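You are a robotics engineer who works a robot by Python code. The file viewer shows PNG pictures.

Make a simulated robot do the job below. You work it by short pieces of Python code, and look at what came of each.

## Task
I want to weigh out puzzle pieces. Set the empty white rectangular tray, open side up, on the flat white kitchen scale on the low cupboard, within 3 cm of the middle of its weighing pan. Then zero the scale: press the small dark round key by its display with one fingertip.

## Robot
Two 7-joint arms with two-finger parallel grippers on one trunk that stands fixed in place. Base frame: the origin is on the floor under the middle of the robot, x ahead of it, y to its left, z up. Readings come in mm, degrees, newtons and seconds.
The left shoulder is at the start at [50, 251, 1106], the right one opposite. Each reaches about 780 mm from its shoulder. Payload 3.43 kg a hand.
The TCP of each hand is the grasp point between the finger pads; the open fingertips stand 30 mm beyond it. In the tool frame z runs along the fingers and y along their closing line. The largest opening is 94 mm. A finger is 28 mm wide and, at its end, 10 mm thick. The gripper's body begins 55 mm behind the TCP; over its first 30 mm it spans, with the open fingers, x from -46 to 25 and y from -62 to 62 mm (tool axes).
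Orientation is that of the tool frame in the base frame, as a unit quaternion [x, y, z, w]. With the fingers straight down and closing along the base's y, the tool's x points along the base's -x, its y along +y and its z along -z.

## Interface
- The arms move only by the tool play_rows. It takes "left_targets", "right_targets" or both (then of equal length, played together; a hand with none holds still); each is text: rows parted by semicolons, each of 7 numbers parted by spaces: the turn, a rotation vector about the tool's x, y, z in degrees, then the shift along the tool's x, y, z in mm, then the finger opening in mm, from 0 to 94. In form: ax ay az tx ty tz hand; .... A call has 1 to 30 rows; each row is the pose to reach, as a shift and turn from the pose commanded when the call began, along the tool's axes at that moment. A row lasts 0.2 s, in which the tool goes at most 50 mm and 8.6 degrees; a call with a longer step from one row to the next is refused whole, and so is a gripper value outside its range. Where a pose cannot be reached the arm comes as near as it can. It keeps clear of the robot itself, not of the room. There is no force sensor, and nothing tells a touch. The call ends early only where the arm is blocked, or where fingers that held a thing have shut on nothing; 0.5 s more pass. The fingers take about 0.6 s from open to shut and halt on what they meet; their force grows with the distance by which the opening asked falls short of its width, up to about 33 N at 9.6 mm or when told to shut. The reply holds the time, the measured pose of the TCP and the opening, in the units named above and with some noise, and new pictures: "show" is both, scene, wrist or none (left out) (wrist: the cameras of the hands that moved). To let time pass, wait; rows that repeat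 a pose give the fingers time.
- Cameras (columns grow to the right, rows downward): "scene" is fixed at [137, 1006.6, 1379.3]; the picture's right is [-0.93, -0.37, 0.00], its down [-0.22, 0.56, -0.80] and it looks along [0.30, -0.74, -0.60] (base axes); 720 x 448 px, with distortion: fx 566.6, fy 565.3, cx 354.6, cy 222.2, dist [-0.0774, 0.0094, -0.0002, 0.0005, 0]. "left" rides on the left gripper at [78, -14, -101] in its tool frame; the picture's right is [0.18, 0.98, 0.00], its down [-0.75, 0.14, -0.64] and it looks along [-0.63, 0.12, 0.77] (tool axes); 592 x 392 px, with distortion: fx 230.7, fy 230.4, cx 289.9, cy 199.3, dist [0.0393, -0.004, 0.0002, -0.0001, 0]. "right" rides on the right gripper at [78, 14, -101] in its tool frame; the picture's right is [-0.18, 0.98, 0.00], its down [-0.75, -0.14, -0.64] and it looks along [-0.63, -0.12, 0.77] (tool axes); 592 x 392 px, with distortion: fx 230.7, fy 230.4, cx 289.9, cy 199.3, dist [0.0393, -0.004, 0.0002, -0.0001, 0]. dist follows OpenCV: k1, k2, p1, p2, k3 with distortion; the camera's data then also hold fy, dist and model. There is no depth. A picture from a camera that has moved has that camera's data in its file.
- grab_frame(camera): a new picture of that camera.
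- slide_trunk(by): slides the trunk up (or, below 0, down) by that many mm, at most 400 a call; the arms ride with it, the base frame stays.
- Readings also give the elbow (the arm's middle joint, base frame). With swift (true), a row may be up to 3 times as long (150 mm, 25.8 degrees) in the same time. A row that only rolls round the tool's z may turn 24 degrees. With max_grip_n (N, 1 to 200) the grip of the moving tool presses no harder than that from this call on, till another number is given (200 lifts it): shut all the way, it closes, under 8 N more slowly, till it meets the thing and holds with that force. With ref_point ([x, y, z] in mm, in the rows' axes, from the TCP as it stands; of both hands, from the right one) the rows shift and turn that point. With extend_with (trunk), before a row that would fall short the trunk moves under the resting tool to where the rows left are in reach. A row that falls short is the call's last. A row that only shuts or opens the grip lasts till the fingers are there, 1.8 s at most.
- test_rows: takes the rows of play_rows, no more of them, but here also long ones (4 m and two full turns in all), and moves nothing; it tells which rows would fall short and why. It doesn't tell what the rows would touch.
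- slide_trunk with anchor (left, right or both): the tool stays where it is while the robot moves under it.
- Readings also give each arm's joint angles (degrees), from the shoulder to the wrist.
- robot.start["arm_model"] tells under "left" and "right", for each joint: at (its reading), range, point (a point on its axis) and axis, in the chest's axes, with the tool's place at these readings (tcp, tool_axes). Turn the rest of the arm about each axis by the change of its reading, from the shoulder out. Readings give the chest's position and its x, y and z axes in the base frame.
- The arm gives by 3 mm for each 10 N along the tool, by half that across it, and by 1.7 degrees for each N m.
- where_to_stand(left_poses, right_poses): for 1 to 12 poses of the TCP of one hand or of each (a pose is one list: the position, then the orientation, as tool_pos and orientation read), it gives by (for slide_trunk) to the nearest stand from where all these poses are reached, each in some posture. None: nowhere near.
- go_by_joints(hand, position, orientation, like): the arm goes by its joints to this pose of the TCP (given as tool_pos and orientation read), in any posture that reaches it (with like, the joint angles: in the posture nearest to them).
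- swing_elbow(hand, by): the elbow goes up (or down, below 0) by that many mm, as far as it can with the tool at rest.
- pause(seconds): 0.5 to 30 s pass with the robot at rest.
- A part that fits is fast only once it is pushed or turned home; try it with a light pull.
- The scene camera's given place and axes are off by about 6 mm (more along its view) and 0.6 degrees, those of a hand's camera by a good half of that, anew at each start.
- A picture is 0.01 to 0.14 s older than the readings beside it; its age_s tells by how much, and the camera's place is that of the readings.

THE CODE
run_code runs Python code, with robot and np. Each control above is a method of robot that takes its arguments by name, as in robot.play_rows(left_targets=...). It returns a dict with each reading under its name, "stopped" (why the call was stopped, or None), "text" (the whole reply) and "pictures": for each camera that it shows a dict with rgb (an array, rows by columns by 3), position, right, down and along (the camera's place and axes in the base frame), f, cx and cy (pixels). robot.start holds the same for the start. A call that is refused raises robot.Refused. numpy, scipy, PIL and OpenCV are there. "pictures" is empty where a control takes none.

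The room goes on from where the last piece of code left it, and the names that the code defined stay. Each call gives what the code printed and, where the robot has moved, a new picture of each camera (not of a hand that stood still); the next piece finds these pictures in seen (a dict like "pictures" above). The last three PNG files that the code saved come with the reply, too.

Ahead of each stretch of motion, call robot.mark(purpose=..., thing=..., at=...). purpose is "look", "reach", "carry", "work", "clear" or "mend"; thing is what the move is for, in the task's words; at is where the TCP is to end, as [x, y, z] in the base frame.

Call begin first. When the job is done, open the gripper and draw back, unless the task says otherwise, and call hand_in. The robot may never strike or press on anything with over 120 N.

Request:
begin()

```text
The code runs in /workdir/runs/start0.
time: 0.0
left_tool_pos: [330.7, 468.1, 1075.1]
left_orientation: [-0.001, 1.0, 0.001, 0.0]
left_width: 93.9
left_joint angles: [8.0, 108.4, 8.4, 105.0, 112.3, -100.7, 17.2]
left_elbow: [57.5, 533.2, 1204.2]
right_tool_pos: [399.2, 57.0, 1032.6]
right_orientation: [0.0, 1.0, 0.0, 0.0]
right_width: 93.9
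right_joint angles: [101.0, -2.2, -80.7, 78.1, -81.0, 100.8, -98.0]
right_elbow: [341.5, -219.4, 1167.0]
trunk travel left (down, up): [-322.0, 110.0]
chest position: [-0.1, 1.0, 1105.6]
chest axes: [[1.0, 0.0004, 0.0], [-0.0004, 1.0, 0.0], [0.0, 0.0, 1.0]]
at 0 s; pictures: scene, right, left
```

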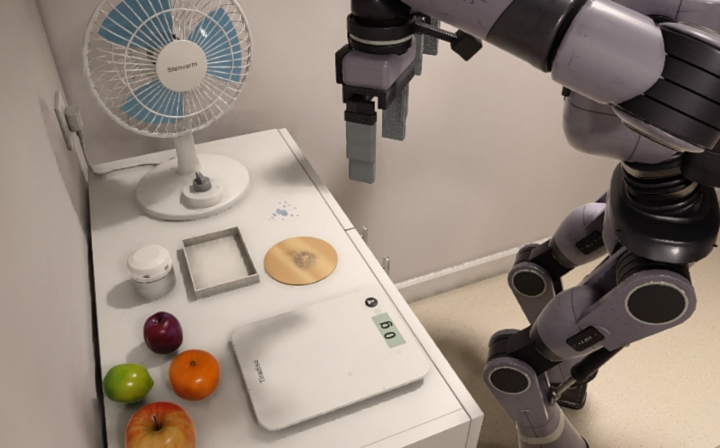

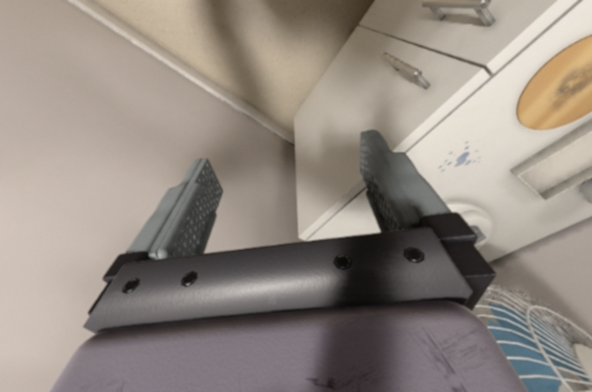

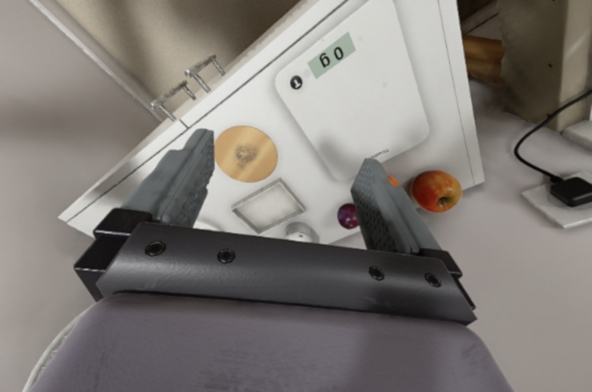

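```python
import numpy as np, cv2, json
from PIL import Image
S=robot.start
print(S.keys())
print(S['text'])
for k,p in S['pictures'].items():
    print(k,{a:(b if a!='rgb' else b.shape) for a,b in p.items()})
    Image.fromarray(p['rgb']).save(f'{k}0.png')
print(S['arm_model'])
def crop(rgb,box,s,name):
    im=Image.fromarray(rgb).crop(box); im=im.resize((im.width*s,im.height*s),Image.BICUBIC); im.save(name)
crop(S['pictures']['scene']['rgb'],(90,190,490,448),3,'a.png')
crop(S['pictures']['left']['rgb'],(180,0,490,260),4,'b.png')
crop(S['pictures']['right']['rgb'],(392,0,592,260),4,'c.png')
```

```text
dict_keys(['stopped', 'text', 'time', 'left_tool_pos', 'left_orientation', 'left_width', 'left_joint angles', 'left_elbow', 'right_tool_pos', 'right_orientation', 'right_width', 'right_joint angles', 'right_elbow', 'trunk travel left (down, up)', 'chest position', 'chest axes', 'pictures', 'arm_model'])
time: 0.0
left_tool_pos: [330.7, 468.1, 1075.1]
left_orientation: [-0.001, 1.0, 0.001, 0.0]
left_width: 93.9
left_joint angles: [8.0, 108.4, 8.4, 105.0, 112.3, -100.7, 17.2]
left_elbow: [57.5, 533.2, 1204.2]
right_tool_pos: [399.2, 57.0, 1032.6]
right_orientation: [0.0, 1.0, 0.0, 0.0]
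right_width: 93.9
right_joint angles: [101.0, -2.2, -80.7, 78.1, -81.0, 100.8, -98.0]
right_elbow: [341.5, -219.4, 1167.0]
trunk travel left (down, up): [-322.0, 110.0]
chest position: [-0.1, 1.0, 1105.6]
chest axes: [[1.0, 0.0004, 0.0], [-0.0004, 1.0, 0.0], [0.0, 0.0, 1.0]]
scene {'position': array([ 137. , 1006.6, 1379.3]), 'right': array([-0.9282, -0.372 ,  0.    ]), 'down': array([-0.2245,  0.5602, -0.7974]), 'along': array([ 0.2966, -0.7402, -0.6035]), 'f': 566.6, 'cx': 354.6, 'cy': 222.2, 'fy': 565.3, 'dist': array([-0.0774,  0.0094, -0.0002,  0.0005,  0.    ]), 'model': 'radial', 'age_s': 0.036, 'rgb': (448, 720, 3)}
right {'position': array([ 322.8,   71.8, 1133.3]), 'right': array([1.843e-01, 9.829e-01, 1.000e-04]), 'down': array([ 0.7531, -0.1413,  0.6425]), 'along': array([ 0.6316, -0.1184, -0.7663]), 'f': 230.7, 'cx': 289.9, 'cy': 199.3, 'fy': 230.4, 'dist': array([ 0.0393, -0.004 ,  0.0002, -0.0001,  0.    ]), 'model': 'radial', 'age_s': 0.038, 'rgb': (392, 592, 3)}
left {'position': array([ 252.7,  453.4, 1175.7]), 'right': array([-0.1844,  0.9828, -0.0013]), 'down': array([0.7527, 0.1421, 0.6428]), 'along': array([ 0.632 ,  0.1176, -0.766 ]), 'f': 230.7, 'cx': 289.9, 'cy': 199.3, 'fy': 230.4, 'dist': array([ 0.0393, -0.004 ,  0.0002, -0.0001,  0.    ]), 'model': 'radial', 'age_s': 0.053, 'rgb': (392, 592, 3)}
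{'left': {'at': [8.02, 108.36, 8.43, 105.0, 112.28, -100.69, 17.21], 'range': [[-66.0, 170.0], [-23.0, 147.0], [-147.0, 147.0], [2.0, 144.0], [-164.0, 164.0], [-115.0, 115.0], [-172.0, 172.0]], 'point': [[50.0, 186.7, 0.0], [50.0, 251.1, 0.0], [46.1, 335.9, 27.8], [56.1, 532.7, 98.3], [146.8, 524.0, 122.9], [330.6, 467.2, 159.2], [330.6, 467.2, 104.2]], 'axis': [[0.0, -1.0, 0.0], [0.9902, 0.0, 0.1395], [0.0439, -0.9491, -0.3119], [0.2761, 0.3116, -0.9092], [-0.9388, 0.2902, -0.1856], [-0.2953, -0.9554, -0.0001], [-0.0001, -0.0001, 1.0]], 'slides': [False, False, False, False, False, False, False], 'tcp': [330.6, 467.2, -30.8], 'tool_axes': [[-1.0, -0.0007, -0.0001], [-0.0007, 1.0, 0.0001], [0.0001, 0.0001, -1.0]]}, 'right': {'at': [100.95, -2.17, -80.72, 78.1, -80.95, 100.78, -98.01], 'range': [[-66.0, 170.0], [-23.0, 147.0], [-147.0, 147.0], [2.0, 144.0], [-164.0, 164.0], [-115.0, 115.0], [-172.0, 172.0]], 'point': [[50.0, -186.7, 0.0], [50.0, -251.1, 0.0], [137.6, -247.8, 17.0], [340.6, -220.2, 59.5], [372.7, -133.8, 79.9], [399.4, 56.7, 116.5], [399.4, 56.7, 61.5]], 'axis': [[0.0, -1.0, 0.0], [0.19, 0.0, -0.9818], [0.9811, 0.0378, 0.1899], [-0.1815, -0.1612, 0.9701], [0.1364, 0.9728, 0.1872], [-0.9903, 0.1389, -0.0002], [0.0002, 0.0001, -1.0]], 'slides': [False, False, False, False, False, False, False], 'tcp': [399.4, 56.7, -73.5], 'tool_axes': [[-1.0, -0.0004, -0.0002], [-0.0004, 1.0, 0.0001], [0.0002, 0.0001, -1.0]]}}
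at 0 s; pictures: a.png, b.png, c.png
```

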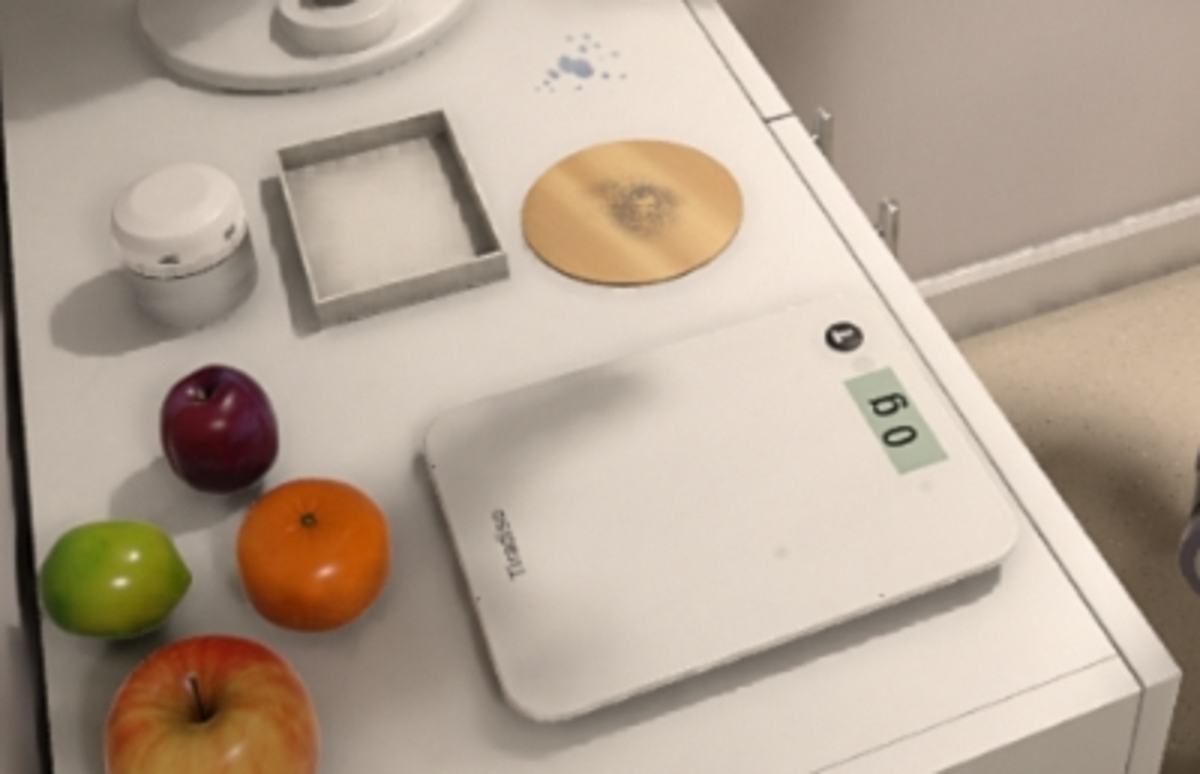

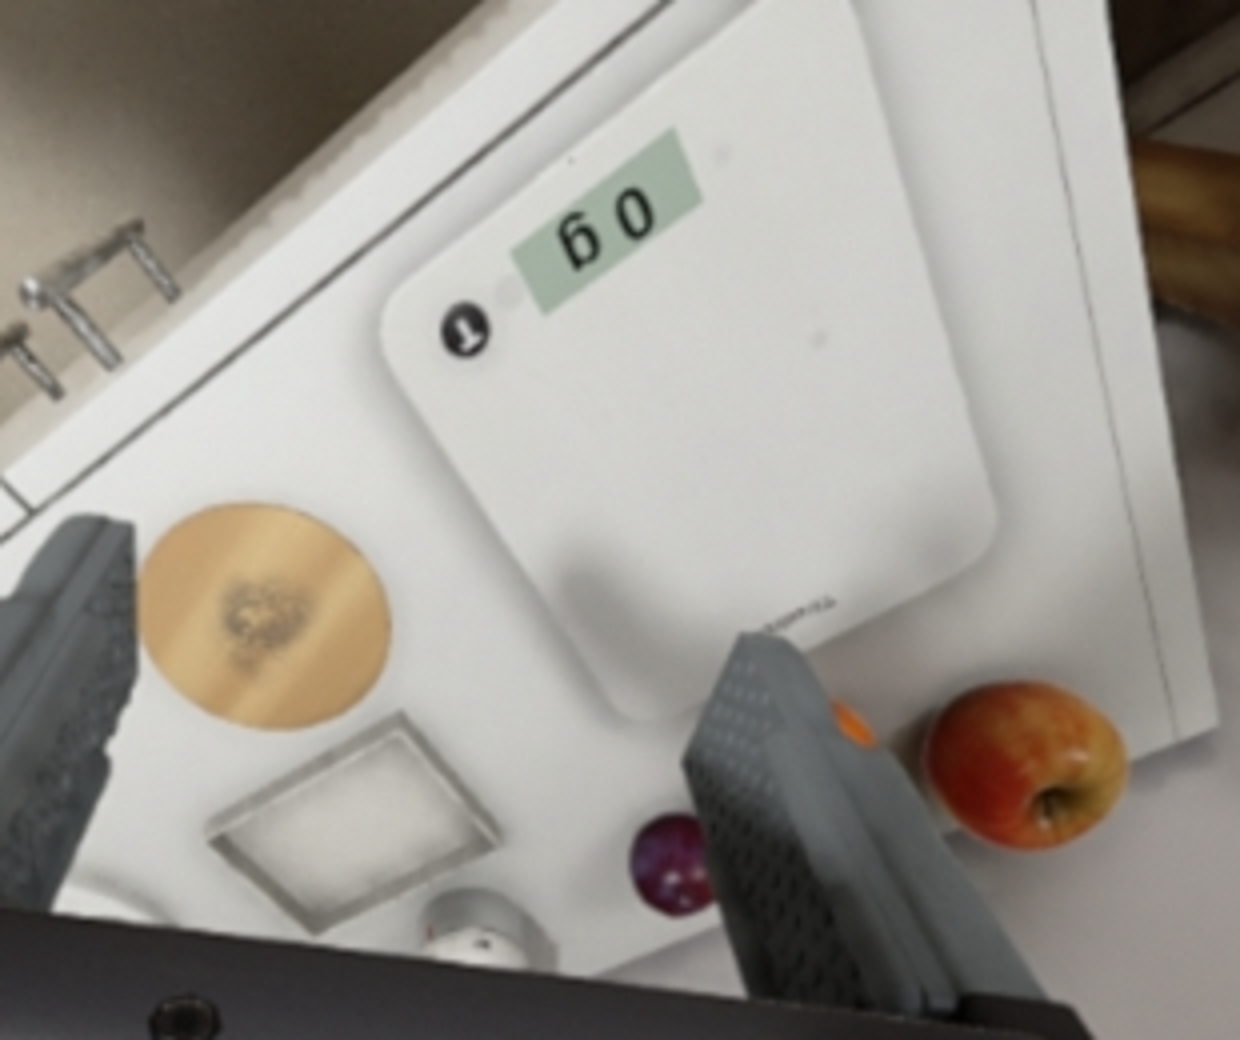

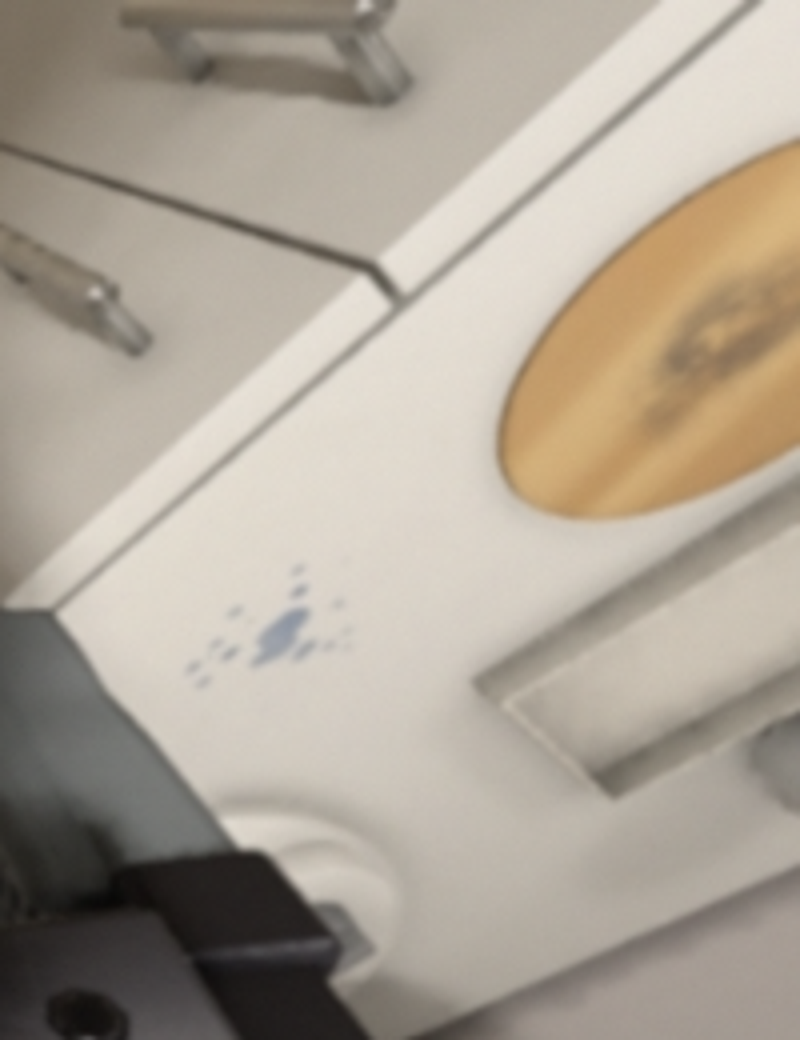

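```python
from scipy.spatial.transform import Rotation as Rot
def K(p): return np.array([[p['f'],0,p['cx']],[0,p['fy'],p['cy']],[0,0,1]])
def Rc(p):
    M=np.array([p['right'],p['down'],p['along']],float).T
    u,s,vt=np.linalg.svd(M); return u@vt
def ray(p,uv):
    n=cv2.undistortPointsIter(np.array([[uv]],float),K(p),np.array(p['dist'],float),None,None,(3,100,1e-9))[0,0]
    d=Rc(p)@np.array([n[0],n[1],1]); return np.array(p['position'],float),d/np.linalg.norm(d)
def onz(p,uv,z):
    o,d=ray(p,uv); return o+d*(z-o[2])/d[2]
def proj(p,X):
    X=np.atleast_2d(np.array(X,float)); c=(X-p['position'])@Rc(p)
    return cv2.projectPoints(c,np.zeros(3),np.zeros(3),K(p),np.array(p['dist'],float))[0][:,0]
def tri(obs):
    A=np.zeros((3,3));b=np.zeros(3);rs=[ray(p,uv) for p,uv in obs]
    for o,d in rs:
        M=np.eye(3)-np.outer(d,d);A+=M;b+=M@o
    X=np.linalg.solve(A,b)
    return X,[round(float(np.linalg.norm(np.cross(X-o,d))),1) for o,d in rs]
np.set_printoptions(precision=1,suppress=True)
P0=S['pictures'];sc,lf,rt=P0['scene'],P0['left'],P0['right']
fa=lambda u,v:(90+(u+.5)/3-.5,190+(v+.5)/3-.5)
fb=lambda u,v:(180+(u+.5)/4-.5,(v+.5)/4-.5)
fc=lambda u,v:(392+(u+.5)/4-.5,(v+.5)/4-.5)
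F={'key':[(sc,fa(844,336)),(lf,fb(465,329))],
'disp1':[(sc,fa(845,381)),(lf,fb(546,316))],
'disp2':[(sc,fa(890,366)),(lf,fb(510,251))],
'disp3':[(sc,fa(947,458)),(lf,fb(676,126))],
'disp4':[(sc,fa(900,474)),(lf,fb(704,200))],
'trayA':[(sc,fa(443,110)),(lf,fb(208,838)),(rt,fc(505,702))],
'trayB':[(sc,fa(503,251)),(lf,fb(398,730))],
'trayC':[(sc,fa(316,303)),(lf,fb(500,845))],
'trayD':[(sc,fa(277,151)),(lf,fb(316,935)),(rt,fc(614,798))],
'trayBlow':[(sc,fa(509,276)),(lf,fb(400,711))],
'coaster':[(sc,fa(643,203)),(lf,fb(258,620)),(rt,fc(725,333))],
'stain':[(sc,fa(577,67)),(rt,fc(283,635))],
'doorgap':[(sc,fa(766,121)),(lf,fb(33,513)),(rt,fc(400,303))],
'applestem':[(sc,fa(203,715)),(lf,fb(1050,800))],
}
for k,o in F.items(): print(k,*tri(o))
```

```text
key [329.6 476.3 815.1] [4.7, 4.7]
disp1 [319.7 503.3 815.5] [5.4, 5.4]
disp2 [303.6 486.4 814.5] [4.9, 4.9]
disp3 [262.2 529.5 814.4] [4.6, 4.6]
disp4 [278.5 545.3 814.5] [4.9, 4.9]
trayA [598.  391.6 813.8] [6.5, 2.5, 4.5]
trayB [507.3 480.7 813.7] [4.4, 4.4]
trayC [573.1 546.  812.3] [4.1, 4.1]
trayD [661.7 455.9 814.4] [6.4, 3.0, 3.5]
trayBlow [506.2 481.  797.9] [5.1, 5.1]
coaster [468.6 409.1 801.2] [7.0, 3.6, 3.5]
stain [558.6 308.8 797.6] [5.8, 5.8]
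doorgap [439.9 312.5 794.4] [7.7, 3.3, 4.5]
applestem [462.6 770.5 851.6] [6.0, 6.0]
at 0 s; pictures: none, as the robot has not moved
```

```python
def grab(cam,n=6):
    fr=[]
    for i in range(n):
        r=robot.grab_frame(camera=cam); p=r['pictures'][cam]; fr.append(p)
    q=dict(fr[-1]); q['rgb']=np.mean([f['rgb'].astype(float) for f in fr],0).round().astype(np.uint8)
    for k in ('position','right','down','along'): q[k]=np.mean([f[k] for f in fr],0)
    return q
sc=grab('scene');lf=grab('left');rt=grab('right')
def ortho(p,z,x0,x1,y0,y1,s=2):
    # picture: up = +x, left = +y
    xs=np.arange(x1,x0,-1/s);ys=np.arange(y1,y0,-1/s)
    X,Y=np.meshgrid(xs,ys,indexing='ij')
    uv=proj(p,np.c_[X.ravel(),Y.ravel(),np.full(X.size,z)]).reshape(*X.shape,2).astype(np.float32)
    return cv2.remap(p['rgb'],uv[...,0],uv[...,1],cv2.INTER_CUBIC)
Image.fromarray(ortho(sc,814,150,750,250,850,1.6)).save('a.png')
Image.fromarray(ortho(lf,814,150,750,250,850,1.6)).save('b.png')
crop(sc['rgb'],(165,215,275,310),10,'c.png')
print(lf['position'],rt['position'])
```

```text
[ 252.7  453.4 1175.7] [ 322.8   71.8 1133.3]
at 0 s; pictures: a.png, b.png, c.png
```

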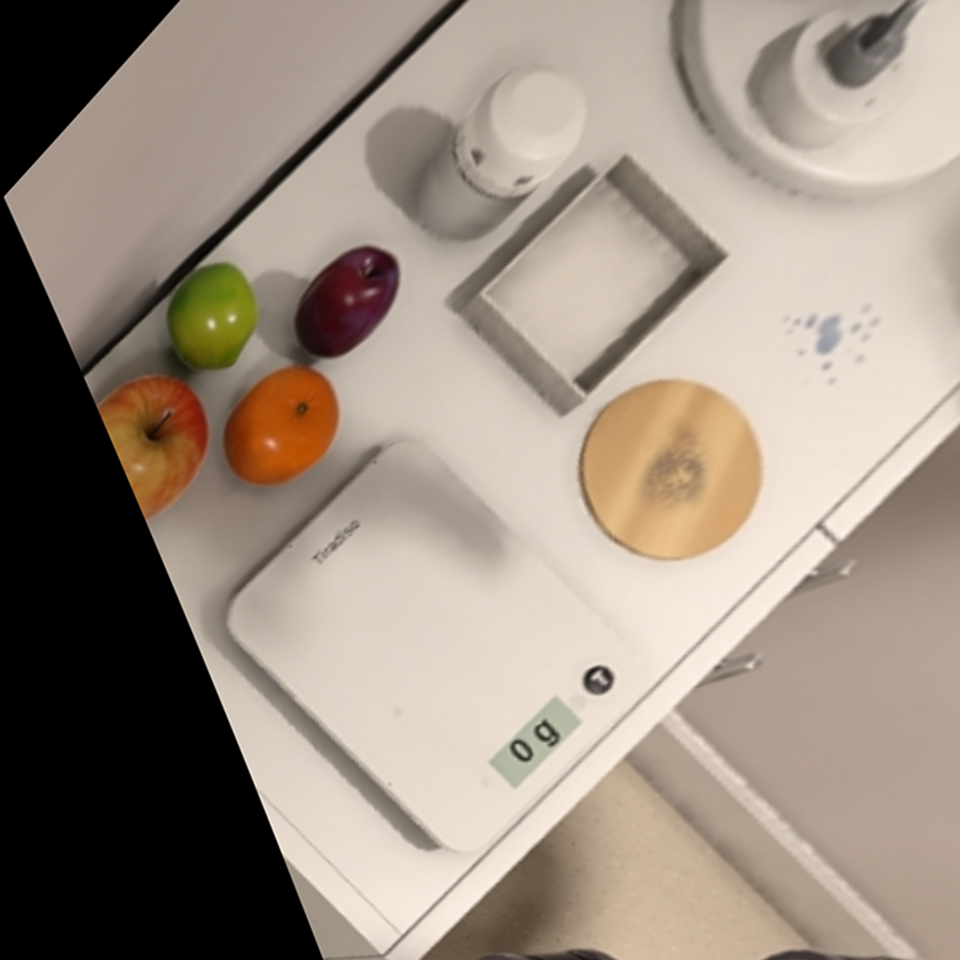

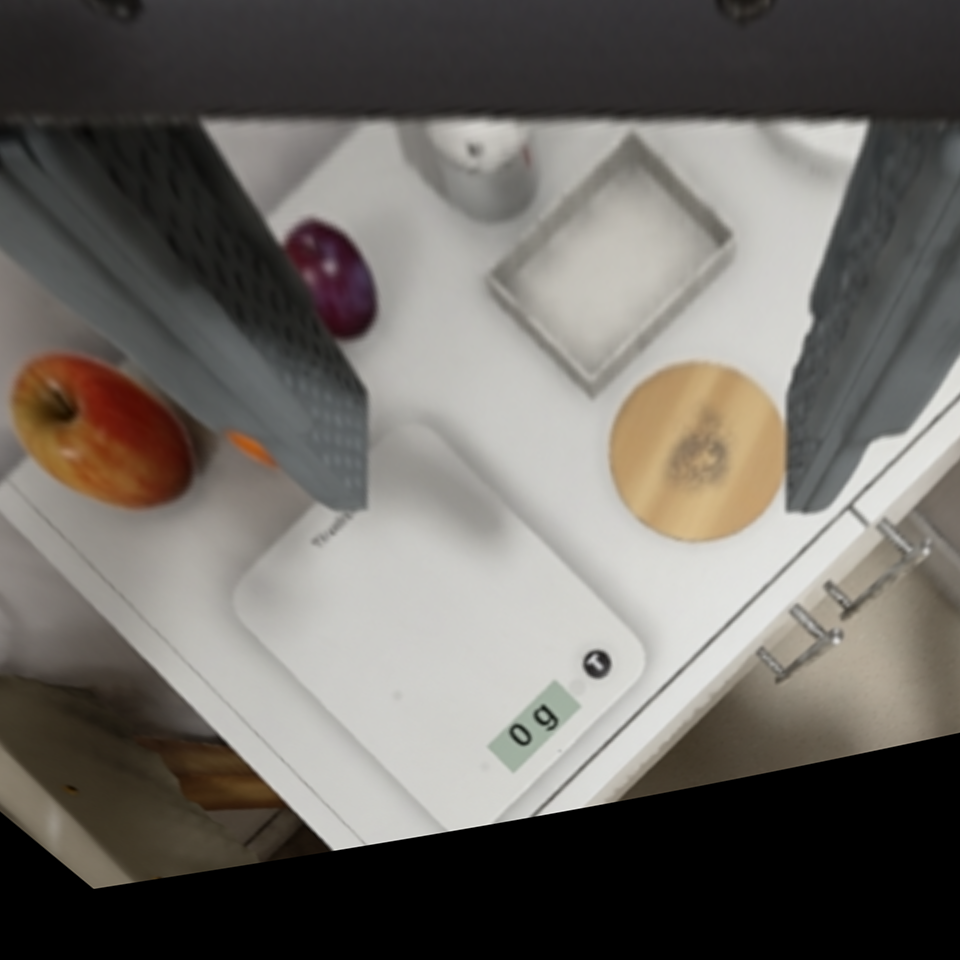

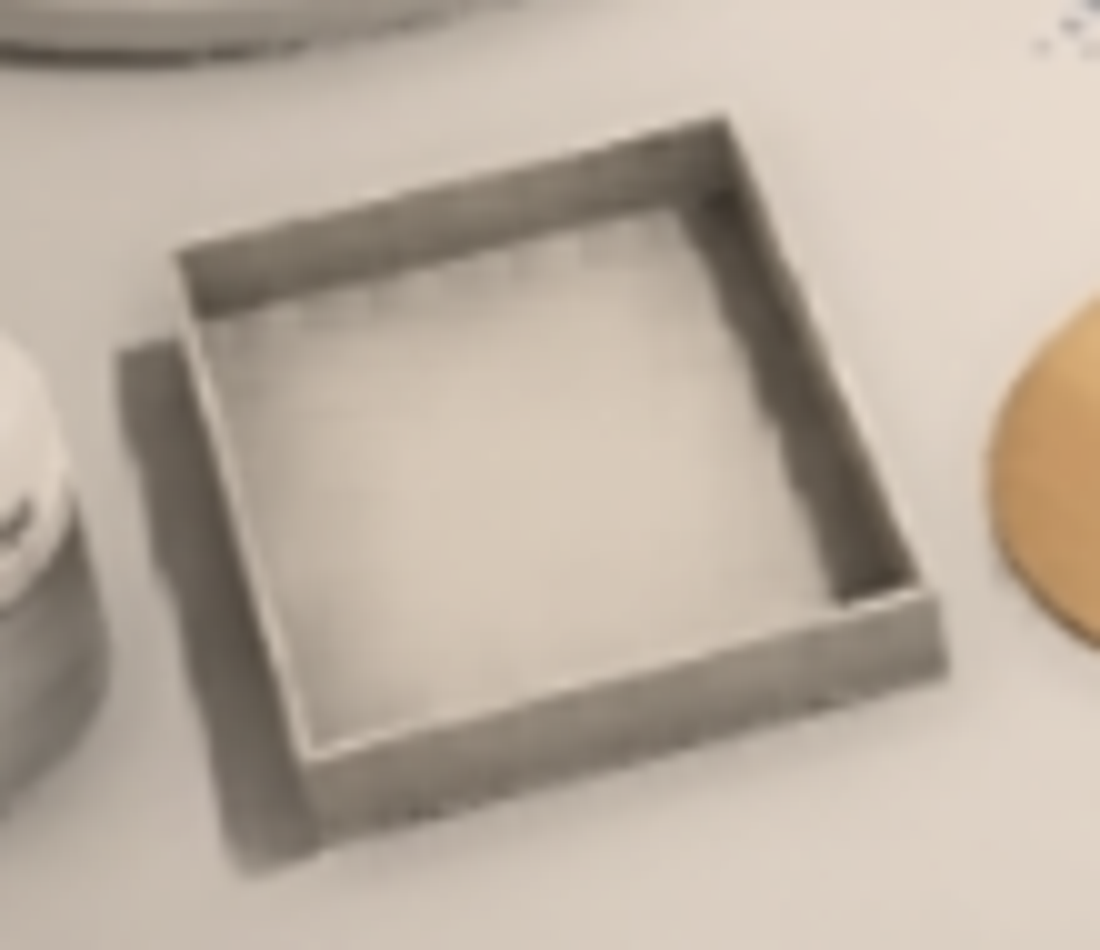

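```python
from scipy.optimize import least_squares
def fo(p,u,v): return tuple(proj(p,[750-v/1.6,850-u/1.6,814])[0])
ft=lambda u,v:(165+(u+.5)/10-.5,215+(v+.5)/10-.5)
OBS={'key':[('s',sc,fo(sc,598,680)),('l',lf,fo(lf,597,663.5))],
'disp1':[('s',sc,fo(sc,581,722)),('l',lf,fo(lf,581,706))],
'disp2':[('s',sc,fo(sc,557,697)),('l',lf,fo(lf,556,680))],
'disp3':[('s',sc,fo(sc,489,762)),('l',lf,fo(lf,487,747))],
'disp4':[('s',sc,fo(sc,514,788)),('l',lf,fo(lf,513,772))],
'dot':[('s',sc,fo(sc,397,711)),('l',lf,fo(lf,398,695))],
'dot2':[('s',sc,fo(sc,486,782)),('l',lf,fo(lf,485,766))],
'A':[('s',sc,ft(725,113)),('l',lf,fo(lf,735,243)),('r',rt,fc(505,702))],
'B':[('s',sc,ft(930,590)),('l',lf,fo(lf,590,382))],
'C':[('s',sc,ft(306,761)),('l',lf,fo(lf,487,282))],
'D':[('s',sc,ft(172,252)),('l',lf,fo(lf,632,134)),('r',rt,fc(614,798))],
'Blow':[('s',sc,ft(948,675)),('l',lf,fo(lf,592,397))],
'coaster':[('s',sc,fo(sc,680,472)),('l',lf,fo(lf,706,456)),('r',rt,fc(725,333))],
'stain':[('s',sc,fo(sc,828,336)),('r',rt,fc(283,635))],
'doorgap':[('s',sc,fo(sc,820,525)),('l',lf,fo(lf,851,508)),('r',rt,fc(400,303))],
}
def adj(p,c):
    q=dict(p);R=Rc(p);q['position']=np.array(p['position'])+R@c[:3]
    R2=R@Rot.from_rotvec(np.radians(c[3:])).as_matrix()
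    q['right'],q['down'],q['along']=R2.T;return q
def bundle(OBS,planes,extra=None):
    names=list(OBS);X0=np.array([tri([(p,uv) for _,p,uv in OBS[n]])[0] for n in names])
    def un(x): return {'s':x[:6],'l':x[6:12],'r':x[12:18]},dict(zip(names,x[18:].reshape(-1,3)))
    def res(x):
        C,X=un(x);r=[]
        for n in names:
            for c,p,uv in OBS[n]: r+=list((proj(adj(p,C[c]),X[n])[0]-uv)/0.4)
        r+=list(C['s']/[4,4,7,.4,.4,.4])+list(C['l']/[2,2,2.5,.22,.22,.22])+list(C['r']/[2,2,2.5,.22,.22,.22])
        for pl in planes:
            z=np.array([X[n][2] for n in pl]);r+=list((z-z.mean())/0.3)
        if extra: r+=list(extra(C,X))
        return np.array(r)
    s=least_squares(res,np.r_[np.zeros(18),X0.ravel()],loss='soft_l1',f_scale=2)
    C,X=un(s.x);sd=np.sqrt(np.diag(np.linalg.inv(s.jac.T@s.jac)));Cs,Xs=un(sd)
    print('cost',s.cost,len(s.fun))
    for c in C: print(c,np.round(C[c],2).tolist())
    for n in names: print(n,X[n],Xs[n])
    return C,X
planes=[['disp1','disp2','disp3','disp4','dot','dot2'],list('ABCD'),['Blow','stain','doorgap']]
C,X=bundle(OBS,planes)
sA,lA,rA=adj(sc,C['s']),adj(lf,C['l']),adj(rt,C['r'])
print('fan base',onz(sA,(193,187),815),'stem',onz(sA,(188,170),825))
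for z in (950,975,1000,1025,1050): print(z,onz(sA,(182,67),z),onz(sA,(252,55),z),onz(sA,(82,55),z))
print('timer',onz(sA,(150,256),855),onz(sA,(154,284),797))
crop(sc['rgb'],(60,0,300,230),4,'a.png')
crop(rt['rgb'],(400,180,592,392),4,'b.png')
crop(lf['rgb'],(0,100,480,392),3,'c.png')
```

```text
cost 18.818334532177403 99
s [-4.37, -0.17, 3.34, 0.28, -0.31, -0.19]
l [0.08, 0.24, -1.72, -0.04, 0.12, -0.23]
r [-0.22, -0.9, 0.53, 0.11, -0.13, 0.14]
key [334.  476.7 817.6] [2.  2.1 3.2]
disp1 [307.8 486.7 817.1] [1.9 2.1 3.1]
disp2 [323.5 502.1 817.2] [2.  2.2 3.1]
disp3 [282.1 544.7 817.3] [1.9 2.3 3.1]
disp4 [266.4 528.6 817.2] [1.9 2.3 3.1]
dot [314. 601. 817.] [2.  2.6 3.1]
dot2 [270.1 546.1 817.2] [1.9 2.3 3.1]
A [602.8 391.2 813.1] [3.1 2.1 3.2]
B [512.1 481.6 813.2] [2.6 2.3 3.2]
C [576.9 547.7 813.1] [3.  2.5 3.2]
D [667.  456.5 813.1] [3.6 2.3 3.2]
Blow [511.8 481.5 796.7] [2.7 2.2 3.2]
coaster [472.5 408.6 801.3] [2.4 2.1 3.2]
stain [564.7 309.5 796.7] [3.  2.  3.2]
doorgap [443.1 311.2 796.4] [2.3 1.9 3.2]
fan base [738.9 322.5 815. ] stem [771.6 289.5 825. ]
950 [881.3 122.3 950. ] [781.7  12.8 950. ] [1135.5  139.1  950. ]
975 [838.1 173.9 975. ] [744.3  70.8 975. ] [1077.4  189.8  975. ]
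1000 [ 794.8  225.6 1000. ] [ 706.9  128.9 1000. ] [1019.3  240.5 1000. ]
1025 [ 751.6  277.3 1025. ] [ 669.5  187.  1025. ] [ 961.2  291.1 1025. ]
1050 [ 708.4  329.  1050. ] [ 632.1  245.1 1050. ] [ 903.1  341.8 1050. ]
timer [647.9 546.5 855. ] [656.2 546.5 797. ]
at 0 s; pictures: a.png, b.png, c.png
```

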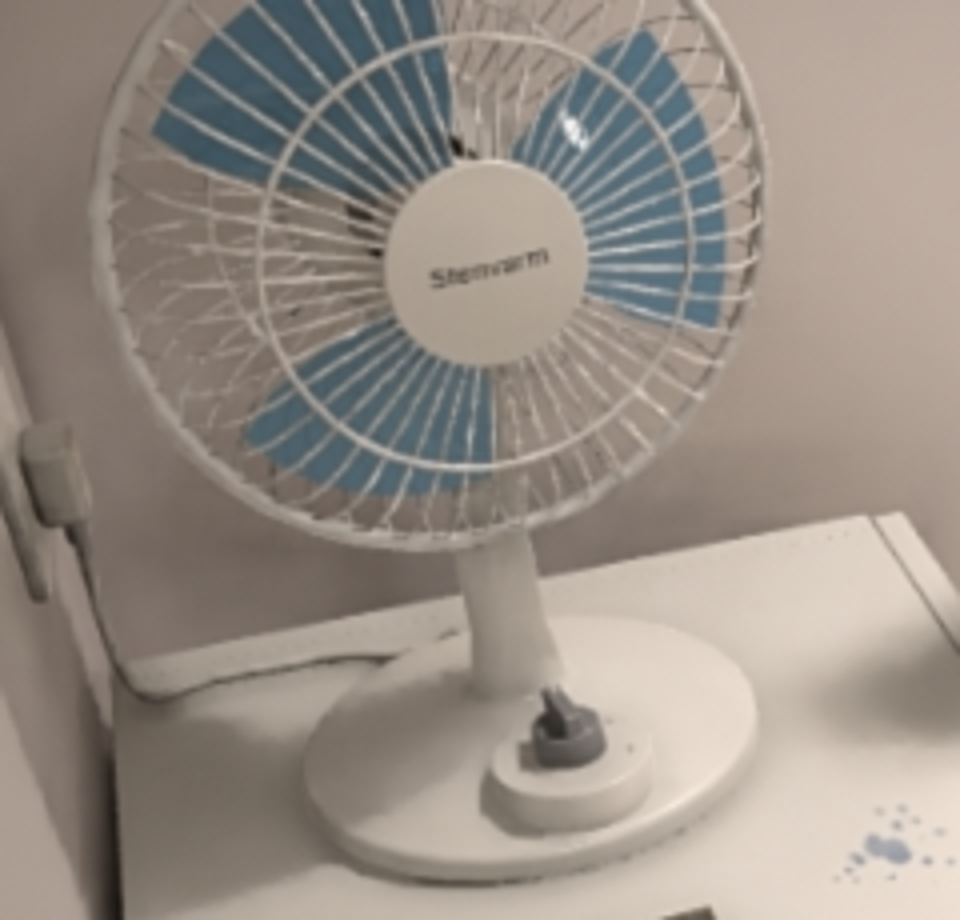

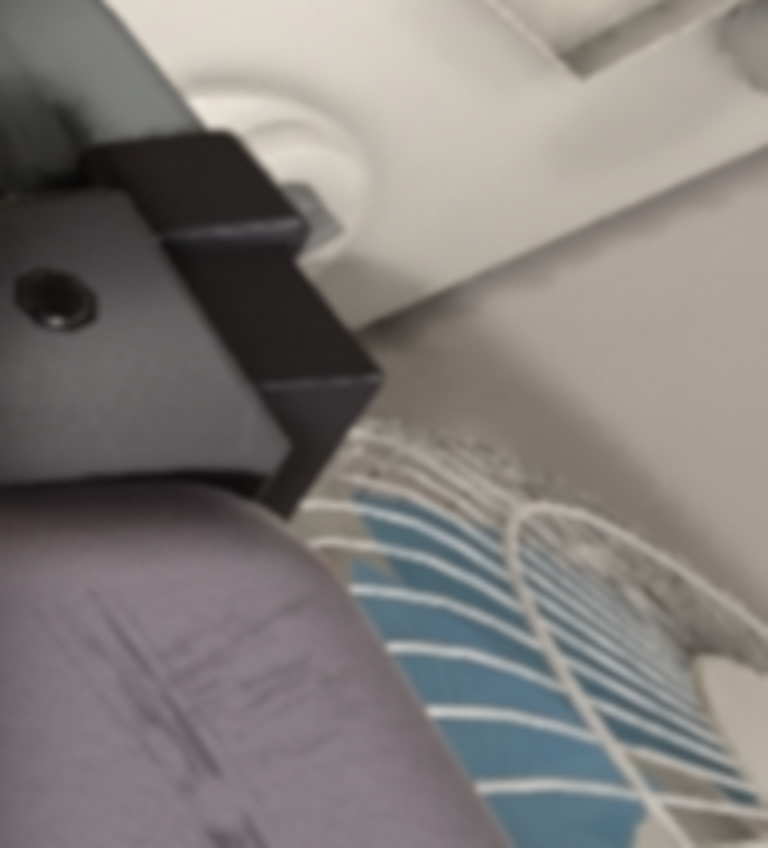

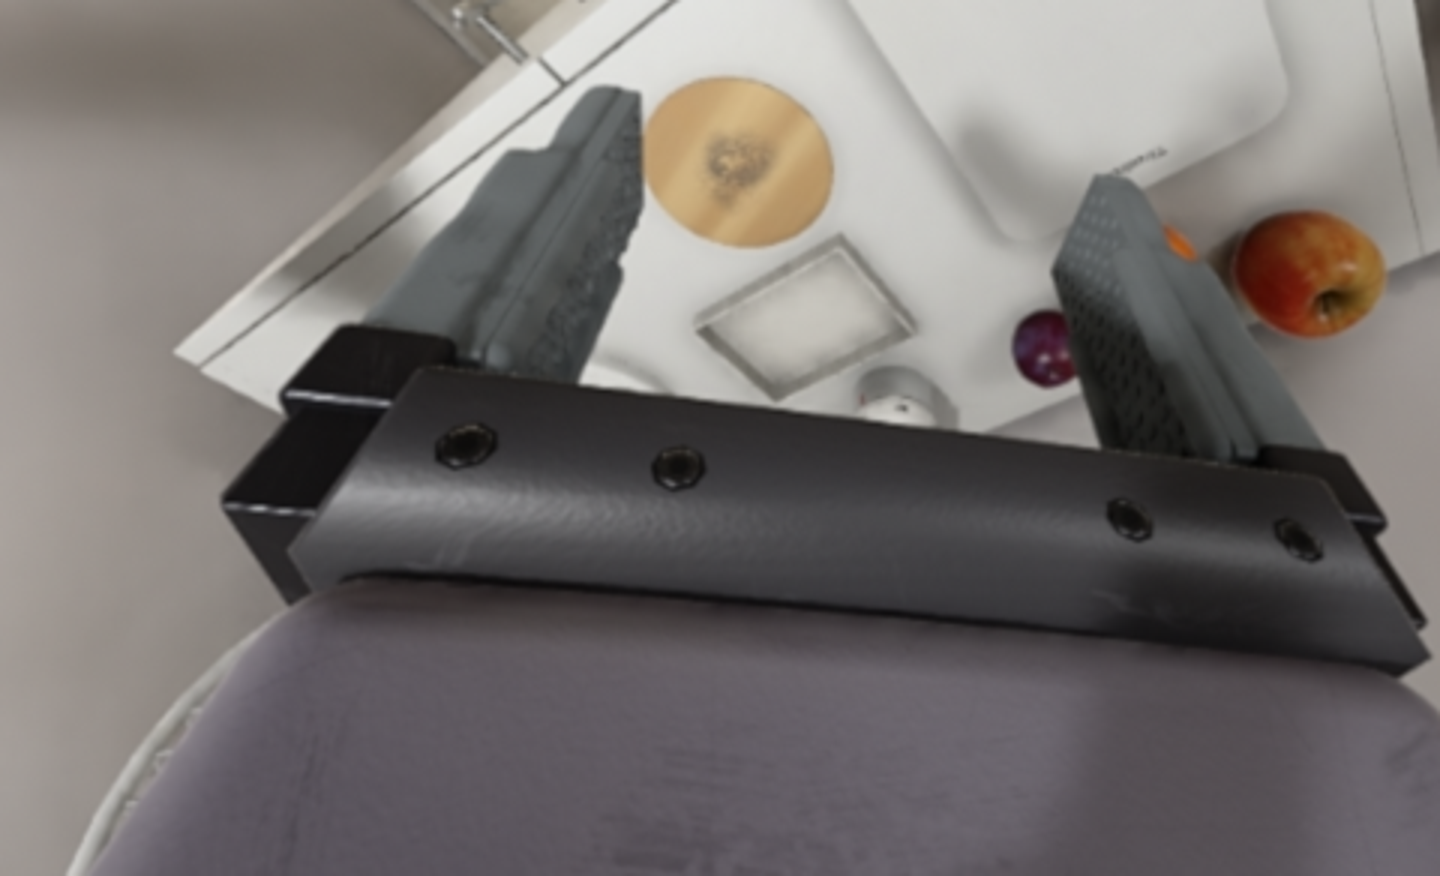

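```python
from scipy.spatial.transform import Slerp
from scipy.interpolate import PchipInterpolator
print('hub',tri([(sA,(182,67)),(rA,(592,364))]))
def Rdown(ydir):
    y=np.array([ydir[0],ydir[1],0.]);y/=np.linalg.norm(y);z=np.array([0,0,-1.]);return Rot.from_matrix(np.c_[np.cross(y,z),y,z])
cmd={'p':np.array(S['left_tool_pos'],float),'R':Rot.from_quat(S['left_orientation']),'w':94}
def rows(ps,Rs,ws):
    out=[]
    for p,R,w in zip(ps,Rs,ws):
        rv=(cmd['R'].inv()*R).as_rotvec(degrees=True);t=cmd['R'].inv().apply(np.array(p)-cmd['p'])
        out.append(' '.join(f'{v:.2f}' for v in [*rv,*t,w]))
    return '; '.join(out)
def bez(pts,s):
    pts=[np.array(p,float) for p in pts]
    while len(pts)>1: pts=[a*(1-s)+b*s for a,b in zip(pts,pts[1:])]
    return pts[0]
def plan(ctrl,R=None,w=None,n=10):
    R=cmd['R'] if R is None else R; w=cmd['w'] if w is None else w
    t=np.arange(1,n+1)/n;s=t*t*(3-2*t)
    sl=Slerp([0,1],Rot.concatenate([cmd['R'],R]))
    return [bez([cmd['p']]+list(ctrl),a) for a in s],[sl(a) for a in s],[cmd['w']+(w-cmd['w'])*a for a in t]
def play(pl,**kw):
    r=robot.play_rows(left_targets=rows(*pl),**kw)
    cmd.update(p=np.array(pl[0][-1],float),R=pl[1][-1],w=pl[2][-1]);print(r['text']);print('stopped',r['stopped'],'cmd',cmd['p'],np.round(cmd['R'].as_quat(),4).tolist());return r
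ab=X['B']-X['A']+X['C']-X['D'];nrm=np.array([ab[1],-ab[0],0]);nrm/=np.linalg.norm(nrm)
Rg=Rdown(nrm);mid=(X['A']+X['B'])/2+nrm*1
print(nrm.tolist(),mid)
pl=plan([[500,443,1010],[mid[0],mid[1],885]],Rg,30,12)
print(robot.test_rows(left_targets=rows(pl[0]+[[mid[0],mid[1],830],[450,490,900],[330,550,850],[310,453,845]],pl[1]+[Rg]*4,pl[2]+[30]*4))['text'])
```

```text
hub (array([ 696.9,  340.7, 1048. ]), [7.7, 7.7])
[0.708763770742485, 0.7054458996144879, 0.0] [558.2 437.1 813.2]
left hand would fall short: row 12, 13 (row 12: joint 1, 2 at its end (1 is at the shoulder); short by 5.0 mm and 1.0 degrees; another posture of the arm reaches the last pose; with extend_with the robot looks for a place from which the rows are in reach)
at 0 s; pictures: scene
```

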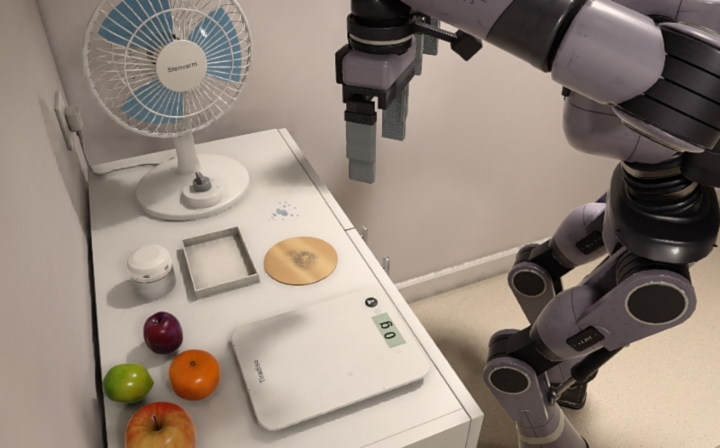

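```python
AM=S['arm_model']['left'];chest=np.array(S['chest position'])
def fk(q):
    R=np.eye(3);t=np.zeros(3);pts=[]
    for i in range(7):
        p=np.array(AM['point'][i]);a=np.array(AM['axis'][i]);pts.append(R@p+t+chest)
        Ri=Rot.from_rotvec(a/np.linalg.norm(a)*np.radians(q[i]-AM['at'][i])).as_matrix()
        t=R@(p-Ri@p)+t;R=R@Ri
    return R@np.array(AM['tcp'])+t+chest,Rot.from_matrix(R@np.array(AM['tool_axes']).T),np.array(pts)
rng=np.array(AM['range'])
def ik(p,R,q0,w=0.02):
    f=lambda q:np.r_[fk(q)[0]-p,(fk(q)[1]*R.inv()).as_rotvec(degrees=True)*5,(q-q0)*w]
    s=least_squares(f,np.array(q0,float),bounds=(rng[:,0],rng[:,1]));return s.x,np.linalg.norm(s.fun[:6])
for q0 in (AM['at'],[80,40,80,50,90,-90,60],[60,30,45,50,100,-80,60]):
    for z in (885,830):
        q,e=ik(np.array([mid[0],mid[1],z]),Rg,q0);print(z,q,round(e,1),fk(q)[2][3])
tail=[[mid[0],mid[1],830],[mid[0],mid[1],880],[450,490,900],[330,550,850],[310,453,845]]
for ctrl in ([],[[340,466,930]],[[380,460,920]],[[420,455,930]],[[331,468,900],[450,450,900]]):
    pl=plan(ctrl+[[mid[0],mid[1],885]],Rg,30,12)
    print(ctrl,robot.test_rows(left_targets=rows(pl[0]+tail,pl[1]+[Rg]*5,pl[2]+[30]*5))['text'])
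```

```text
885 [-66.  147.   21.1  55.9 143.2 -62.8 -48.7] 5.2 [ 289.1  408.2 1191.7]
830 [-66.  147.   15.   64.1 145.9 -51.  -48.2] 27.8 [ 288.3  409.9 1190.6]
885 [  61.1   33.   -23.5   53.1   38.5 -108.4  -48.7] 0.0 [281.2 407.4 999. ]
830 [  56.2   31.2  -21.9   50.1   36.1 -101.7  -50.3] 0.0 [275.1 399.8 977.3]
885 [  63.9   37.1  -34.7   53.1   49.  -105.   -45. ] 0.0 [ 276.6  422.5 1012.9]
830 [ 59.   35.5 -34.2  50.1  47.5 -98.4 -46.4] 0.0 [271.7 415.8 991.5]
[] left hand would fall short: row 12, 13, 14 (row 12: joint 1, 2 at its end (1 is at the shoulder); short by 4.0 mm and 0.0 degrees; another posture of the arm reaches the last pose; with extend_with the robot looks for a place from which the rows are in reach)
[[340, 466, 930]] left hand would fall short: row 12, 13, 14 (row 12: joint 1, 2 at its end (1 is at the shoulder); short by 4.0 mm and 0.0 degrees; another posture of the arm reaches the last pose; with extend_with the robot looks for a place from which the rows are in reach)
[[380, 460, 920]] left hand would fall short: row 12, 13, 14 (row 12: joint 1, 2 at its end (1 is at the shoulder); short by 4.0 mm and 0.0 degrees; another posture of the arm reaches the last pose; with extend_with the robot looks for a place from which the rows are in reach)
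[[420, 455, 930]] left hand would fall short: row 12, 13, 14 (row 12: joint 1, 2 at its end (1 is at the shoulder); short by 4.0 mm and 0.0 degrees; another posture of the arm reaches the last pose; with extend_with the robot looks for a place from which the rows are in reach)
[[331, 468, 900], [450, 450, 900]] left hand would fall short: row 12, 13, 14 (row 12: joint 1, 2 at its end (1 is at the shoulder); short by 4.0 mm and 0.0 degrees; another posture of the arm reaches the last pose; with extend_with the robot looks for a place from which the rows are in reach)
at 0 s; pictures: scene
```

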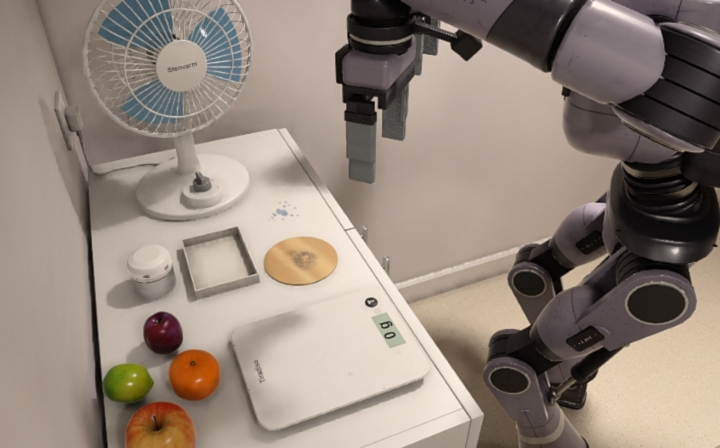

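```python
q0=np.array(AM['at'])
for tgt in ([530,440,950],[500,444,980]):
  tgt=np.array(tgt,float)
  for qs in ([70,40,-45,55,60,-100,-40],[85,45,-75,55,90,-90,-35],[100,45,-100,55,110,-80,-35]):
    q,e=ik(tgt,Rg,qs);print(tgt,q,round(e,1),'elbow',fk(q)[2][3])
    for s in (.2,.4,.6,.8):
        p,R,pts=fk(q0+(q-q0)*s);print('   ',p,np.round(R.as_matrix()[:,2],2).tolist(),pts[3],pts[5])
print(robot.where_to_stand(left_poses=[[*p,*Rg.as_quat()] for p in tail])['text'])
```

```text
[530. 440. 950.] [  70.3   46.4  -44.4   64.5   62.9 -110.7  -37.6] 0.0 elbow [ 257.4  458.1 1046.6]
    [ 346.2  519.  1041.4] [0.07, -0.08, -0.99] [  58.   548.2 1140.9] [ 332.2  534.7 1230.3]
    [375.2 538.3 994.9] [0.09, -0.15, -0.98] [  86.7  547.4 1084.6] [ 357.8  566.2 1182. ]
    [420.1 525.6 954.5] [0.07, -0.17, -0.98] [ 136.4  531.3 1046.1] [ 407.7  558.4 1141.2]
    [474.9 488.9 936.4] [0.02, -0.13, -0.99] [ 197.3  501.  1032.6] [ 470.6  513.6 1124.8]
[530. 440. 950.] [ 87.8  52.6 -78.7  64.5  84.6 -98.  -33.8] 0.0 elbow [ 246.2  476.7 1101.9]
    [ 343.   511.1 1030.3] [0.05, -0.15, -0.99] [  54.   547.8 1144.9] [ 333.2  538.8 1218. ]
    [373.9 518.2 976.8] [0.06, -0.25, -0.97] [  82.5  548.4 1094.6] [ 363.   565.6 1160.5]
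    [421.3 496.6 936.6] [0.02, -0.28, -0.96] [ 133.2  535.9 1066.6] [ 416.8  549.3 1119.1]
    [476.1 464.  924.7] [-0.01, -0.2, -0.98] [ 192.9  511.3 1068.8] [ 478.3  501.5 1110.9]
[530. 440. 950.] [ 103.7   52.1 -107.1   64.5  100.2  -88.   -34.2] 0.0 elbow [ 243.6  475.3 1146.6]
    [ 342.1  502.8 1018.1] [0.04, -0.21, -0.98] [  52.6  548.1 1142.7] [ 334.7  542.5 1203.8]
    [376.8 494.9 957.2] [0.03, -0.35, -0.94] [  85.2  548.1 1093.7] [ 370.6  561.4 1135.1]
    [426.5 461.6 916.9] [-0.01, -0.38, -0.93] [ 141.1  534.5 1074.6] [ 429.2  533.3 1092.9]
    [479.5 434.1 910.6] [-0.05, -0.26, -0.96] [ 200.6  509.2 1093.3] [ 488.2  483.5 1093.8]
[500. 444. 980.] [  70.6   52.1  -43.7   73.4   68.1 -115.   -33.6] 0.0 elbow [ 237.5  478.5 1055. ]
    [ 340.   511.8 1046. ] [0.05, -0.07, -1.0] [  55.9  547.6 1146.4] [ 329.7  525.3 1235.3]
    [ 363.2  528.  1008. ] [0.07, -0.13, -0.99] [  80.3  548.7 1094.6] [ 350.6  552.3 1196.1]
    [401.7 517.4 976.6] [0.05, -0.15, -0.99] [ 124.6  537.  1058.2] [ 393.   546.  1164.2]
    [450.2 486.4 964.8] [0.01, -0.11, -0.99] [ 180.4  513.2 1044.1] [ 447.5  508.  1153.5]
[500. 444. 980.] [  89.8   58.4  -76.9   73.4   86.2 -102.4  -30.6] 0.0 elbow [ 222.4  495.4 1109.6]
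    [ 337.4  506.5 1037.4] [0.04, -0.12, -0.99] [  51.2  547.  1150.5] [ 329.4  529.9 1225.8]
    [362.5 513.2 993.7] [0.05, -0.21, -0.98] [  74.7  549.4 1104.4] [ 353.5  554.  1179.1]
    [403.8 495.1 962.4] [0.02, -0.24, -0.97] [ 119.4  540.9 1078.2] [ 399.8  540.9 1146.7]
    [452.5 466.7 955.6] [-0.01, -0.17, -0.98] [ 173.2  522.5 1079.5] [ 454.   499.5 1142.8]
[500. 444. 980.] [ 108.1   58.2 -105.7   73.4   99.1  -92.5  -31.1] 0.0 elbow [ 216.3  494.9 1154.4]
    [ 336.7  500.4 1027. ] [0.04, -0.18, -0.98] [  49.1  547.3 1148.4] [ 329.9  534.3 1213.8]
    [366.  494.3 976.6] [0.03, -0.3, -0.95] [  76.2  549.3 1103.4] [ 359.7  552.2 1157.4]
    [410.7 465.6 945.3] [-0.0, -0.33, -0.94] [ 125.6  540.  1085.9] [ 411.5  528.6 1124.6]
    [458.1 440.6 944. ] [-0.03, -0.23, -0.97] [ 178.8  521.1 1103.8] [ 464.   484.2 1128.9]
by: 0.0
at 0 s; pictures: scene
```

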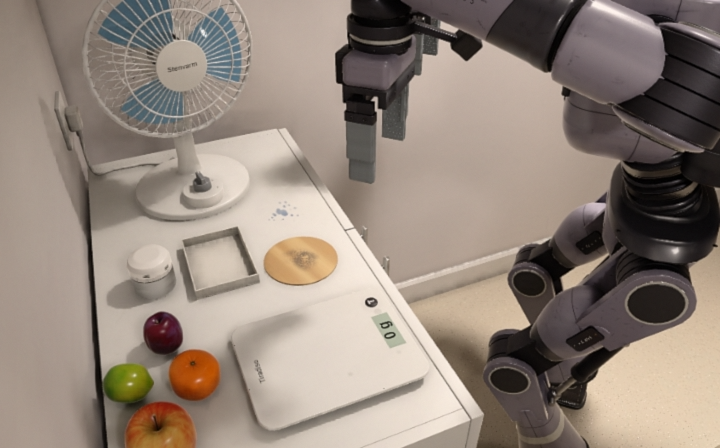

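```python
tgt=np.array([535,439,955.])
q,e=ik(tgt,Rg,[80,45,-65,55,80,-95,-35]);print(q,e)
robot.mark(purpose='reach',thing='empty white rectangular tray',at=[558,437,832])
r=robot.go_by_joints(hand='left',position=tgt.tolist(),orientation=Rg.as_quat().tolist(),like=q.tolist())
print(r['text'],r['stopped'])
cmd.update(p=tgt,R=Rg)
l1=grab('left');s1=grab('scene')
Image.fromarray(ortho(l1,814,150,750,250,850,1.6)).save('a.png')
crop(l1['rgb'],(150,0,450,260),4,'b.png')
```

```text
[  82.4   50.2  -67.2   62.5   77.7 -102.6  -35.1] 0.0017851463578274205
time: 3.1
left_tool_pos: [535.6, 439.3, 954.9]
left_orientation: [0.382, 0.924, 0.0, -0.003]
left_width: 93.9
left_joint angles: [83.3, 50.2, -68.8, 62.1, 78.4, -102.3, -35.2]
left_elbow: [253.5, 466.1, 1088.8]
right_tool_pos: [399.3, 56.9, 1032.6]
right_orientation: [-0.001, 1.0, 0.0, 0.0]
right_width: 93.9
right_joint angles: [101.0, -2.2, -80.7, 78.1, -80.9, 100.8, -98.0]
right_elbow: [341.5, -219.4, 1167.0]
trunk travel left (down, up): [-322.0, 110.0]
chest position: [0.0, 0.9, 1105.4]
chest axes: [[1.0, 0.0, -0.0001], [0.0, 1.0, 0.0002], [0.0001, -0.0002, 1.0]] None
at 3 s; pictures: scene, left, a.png, b.png
```

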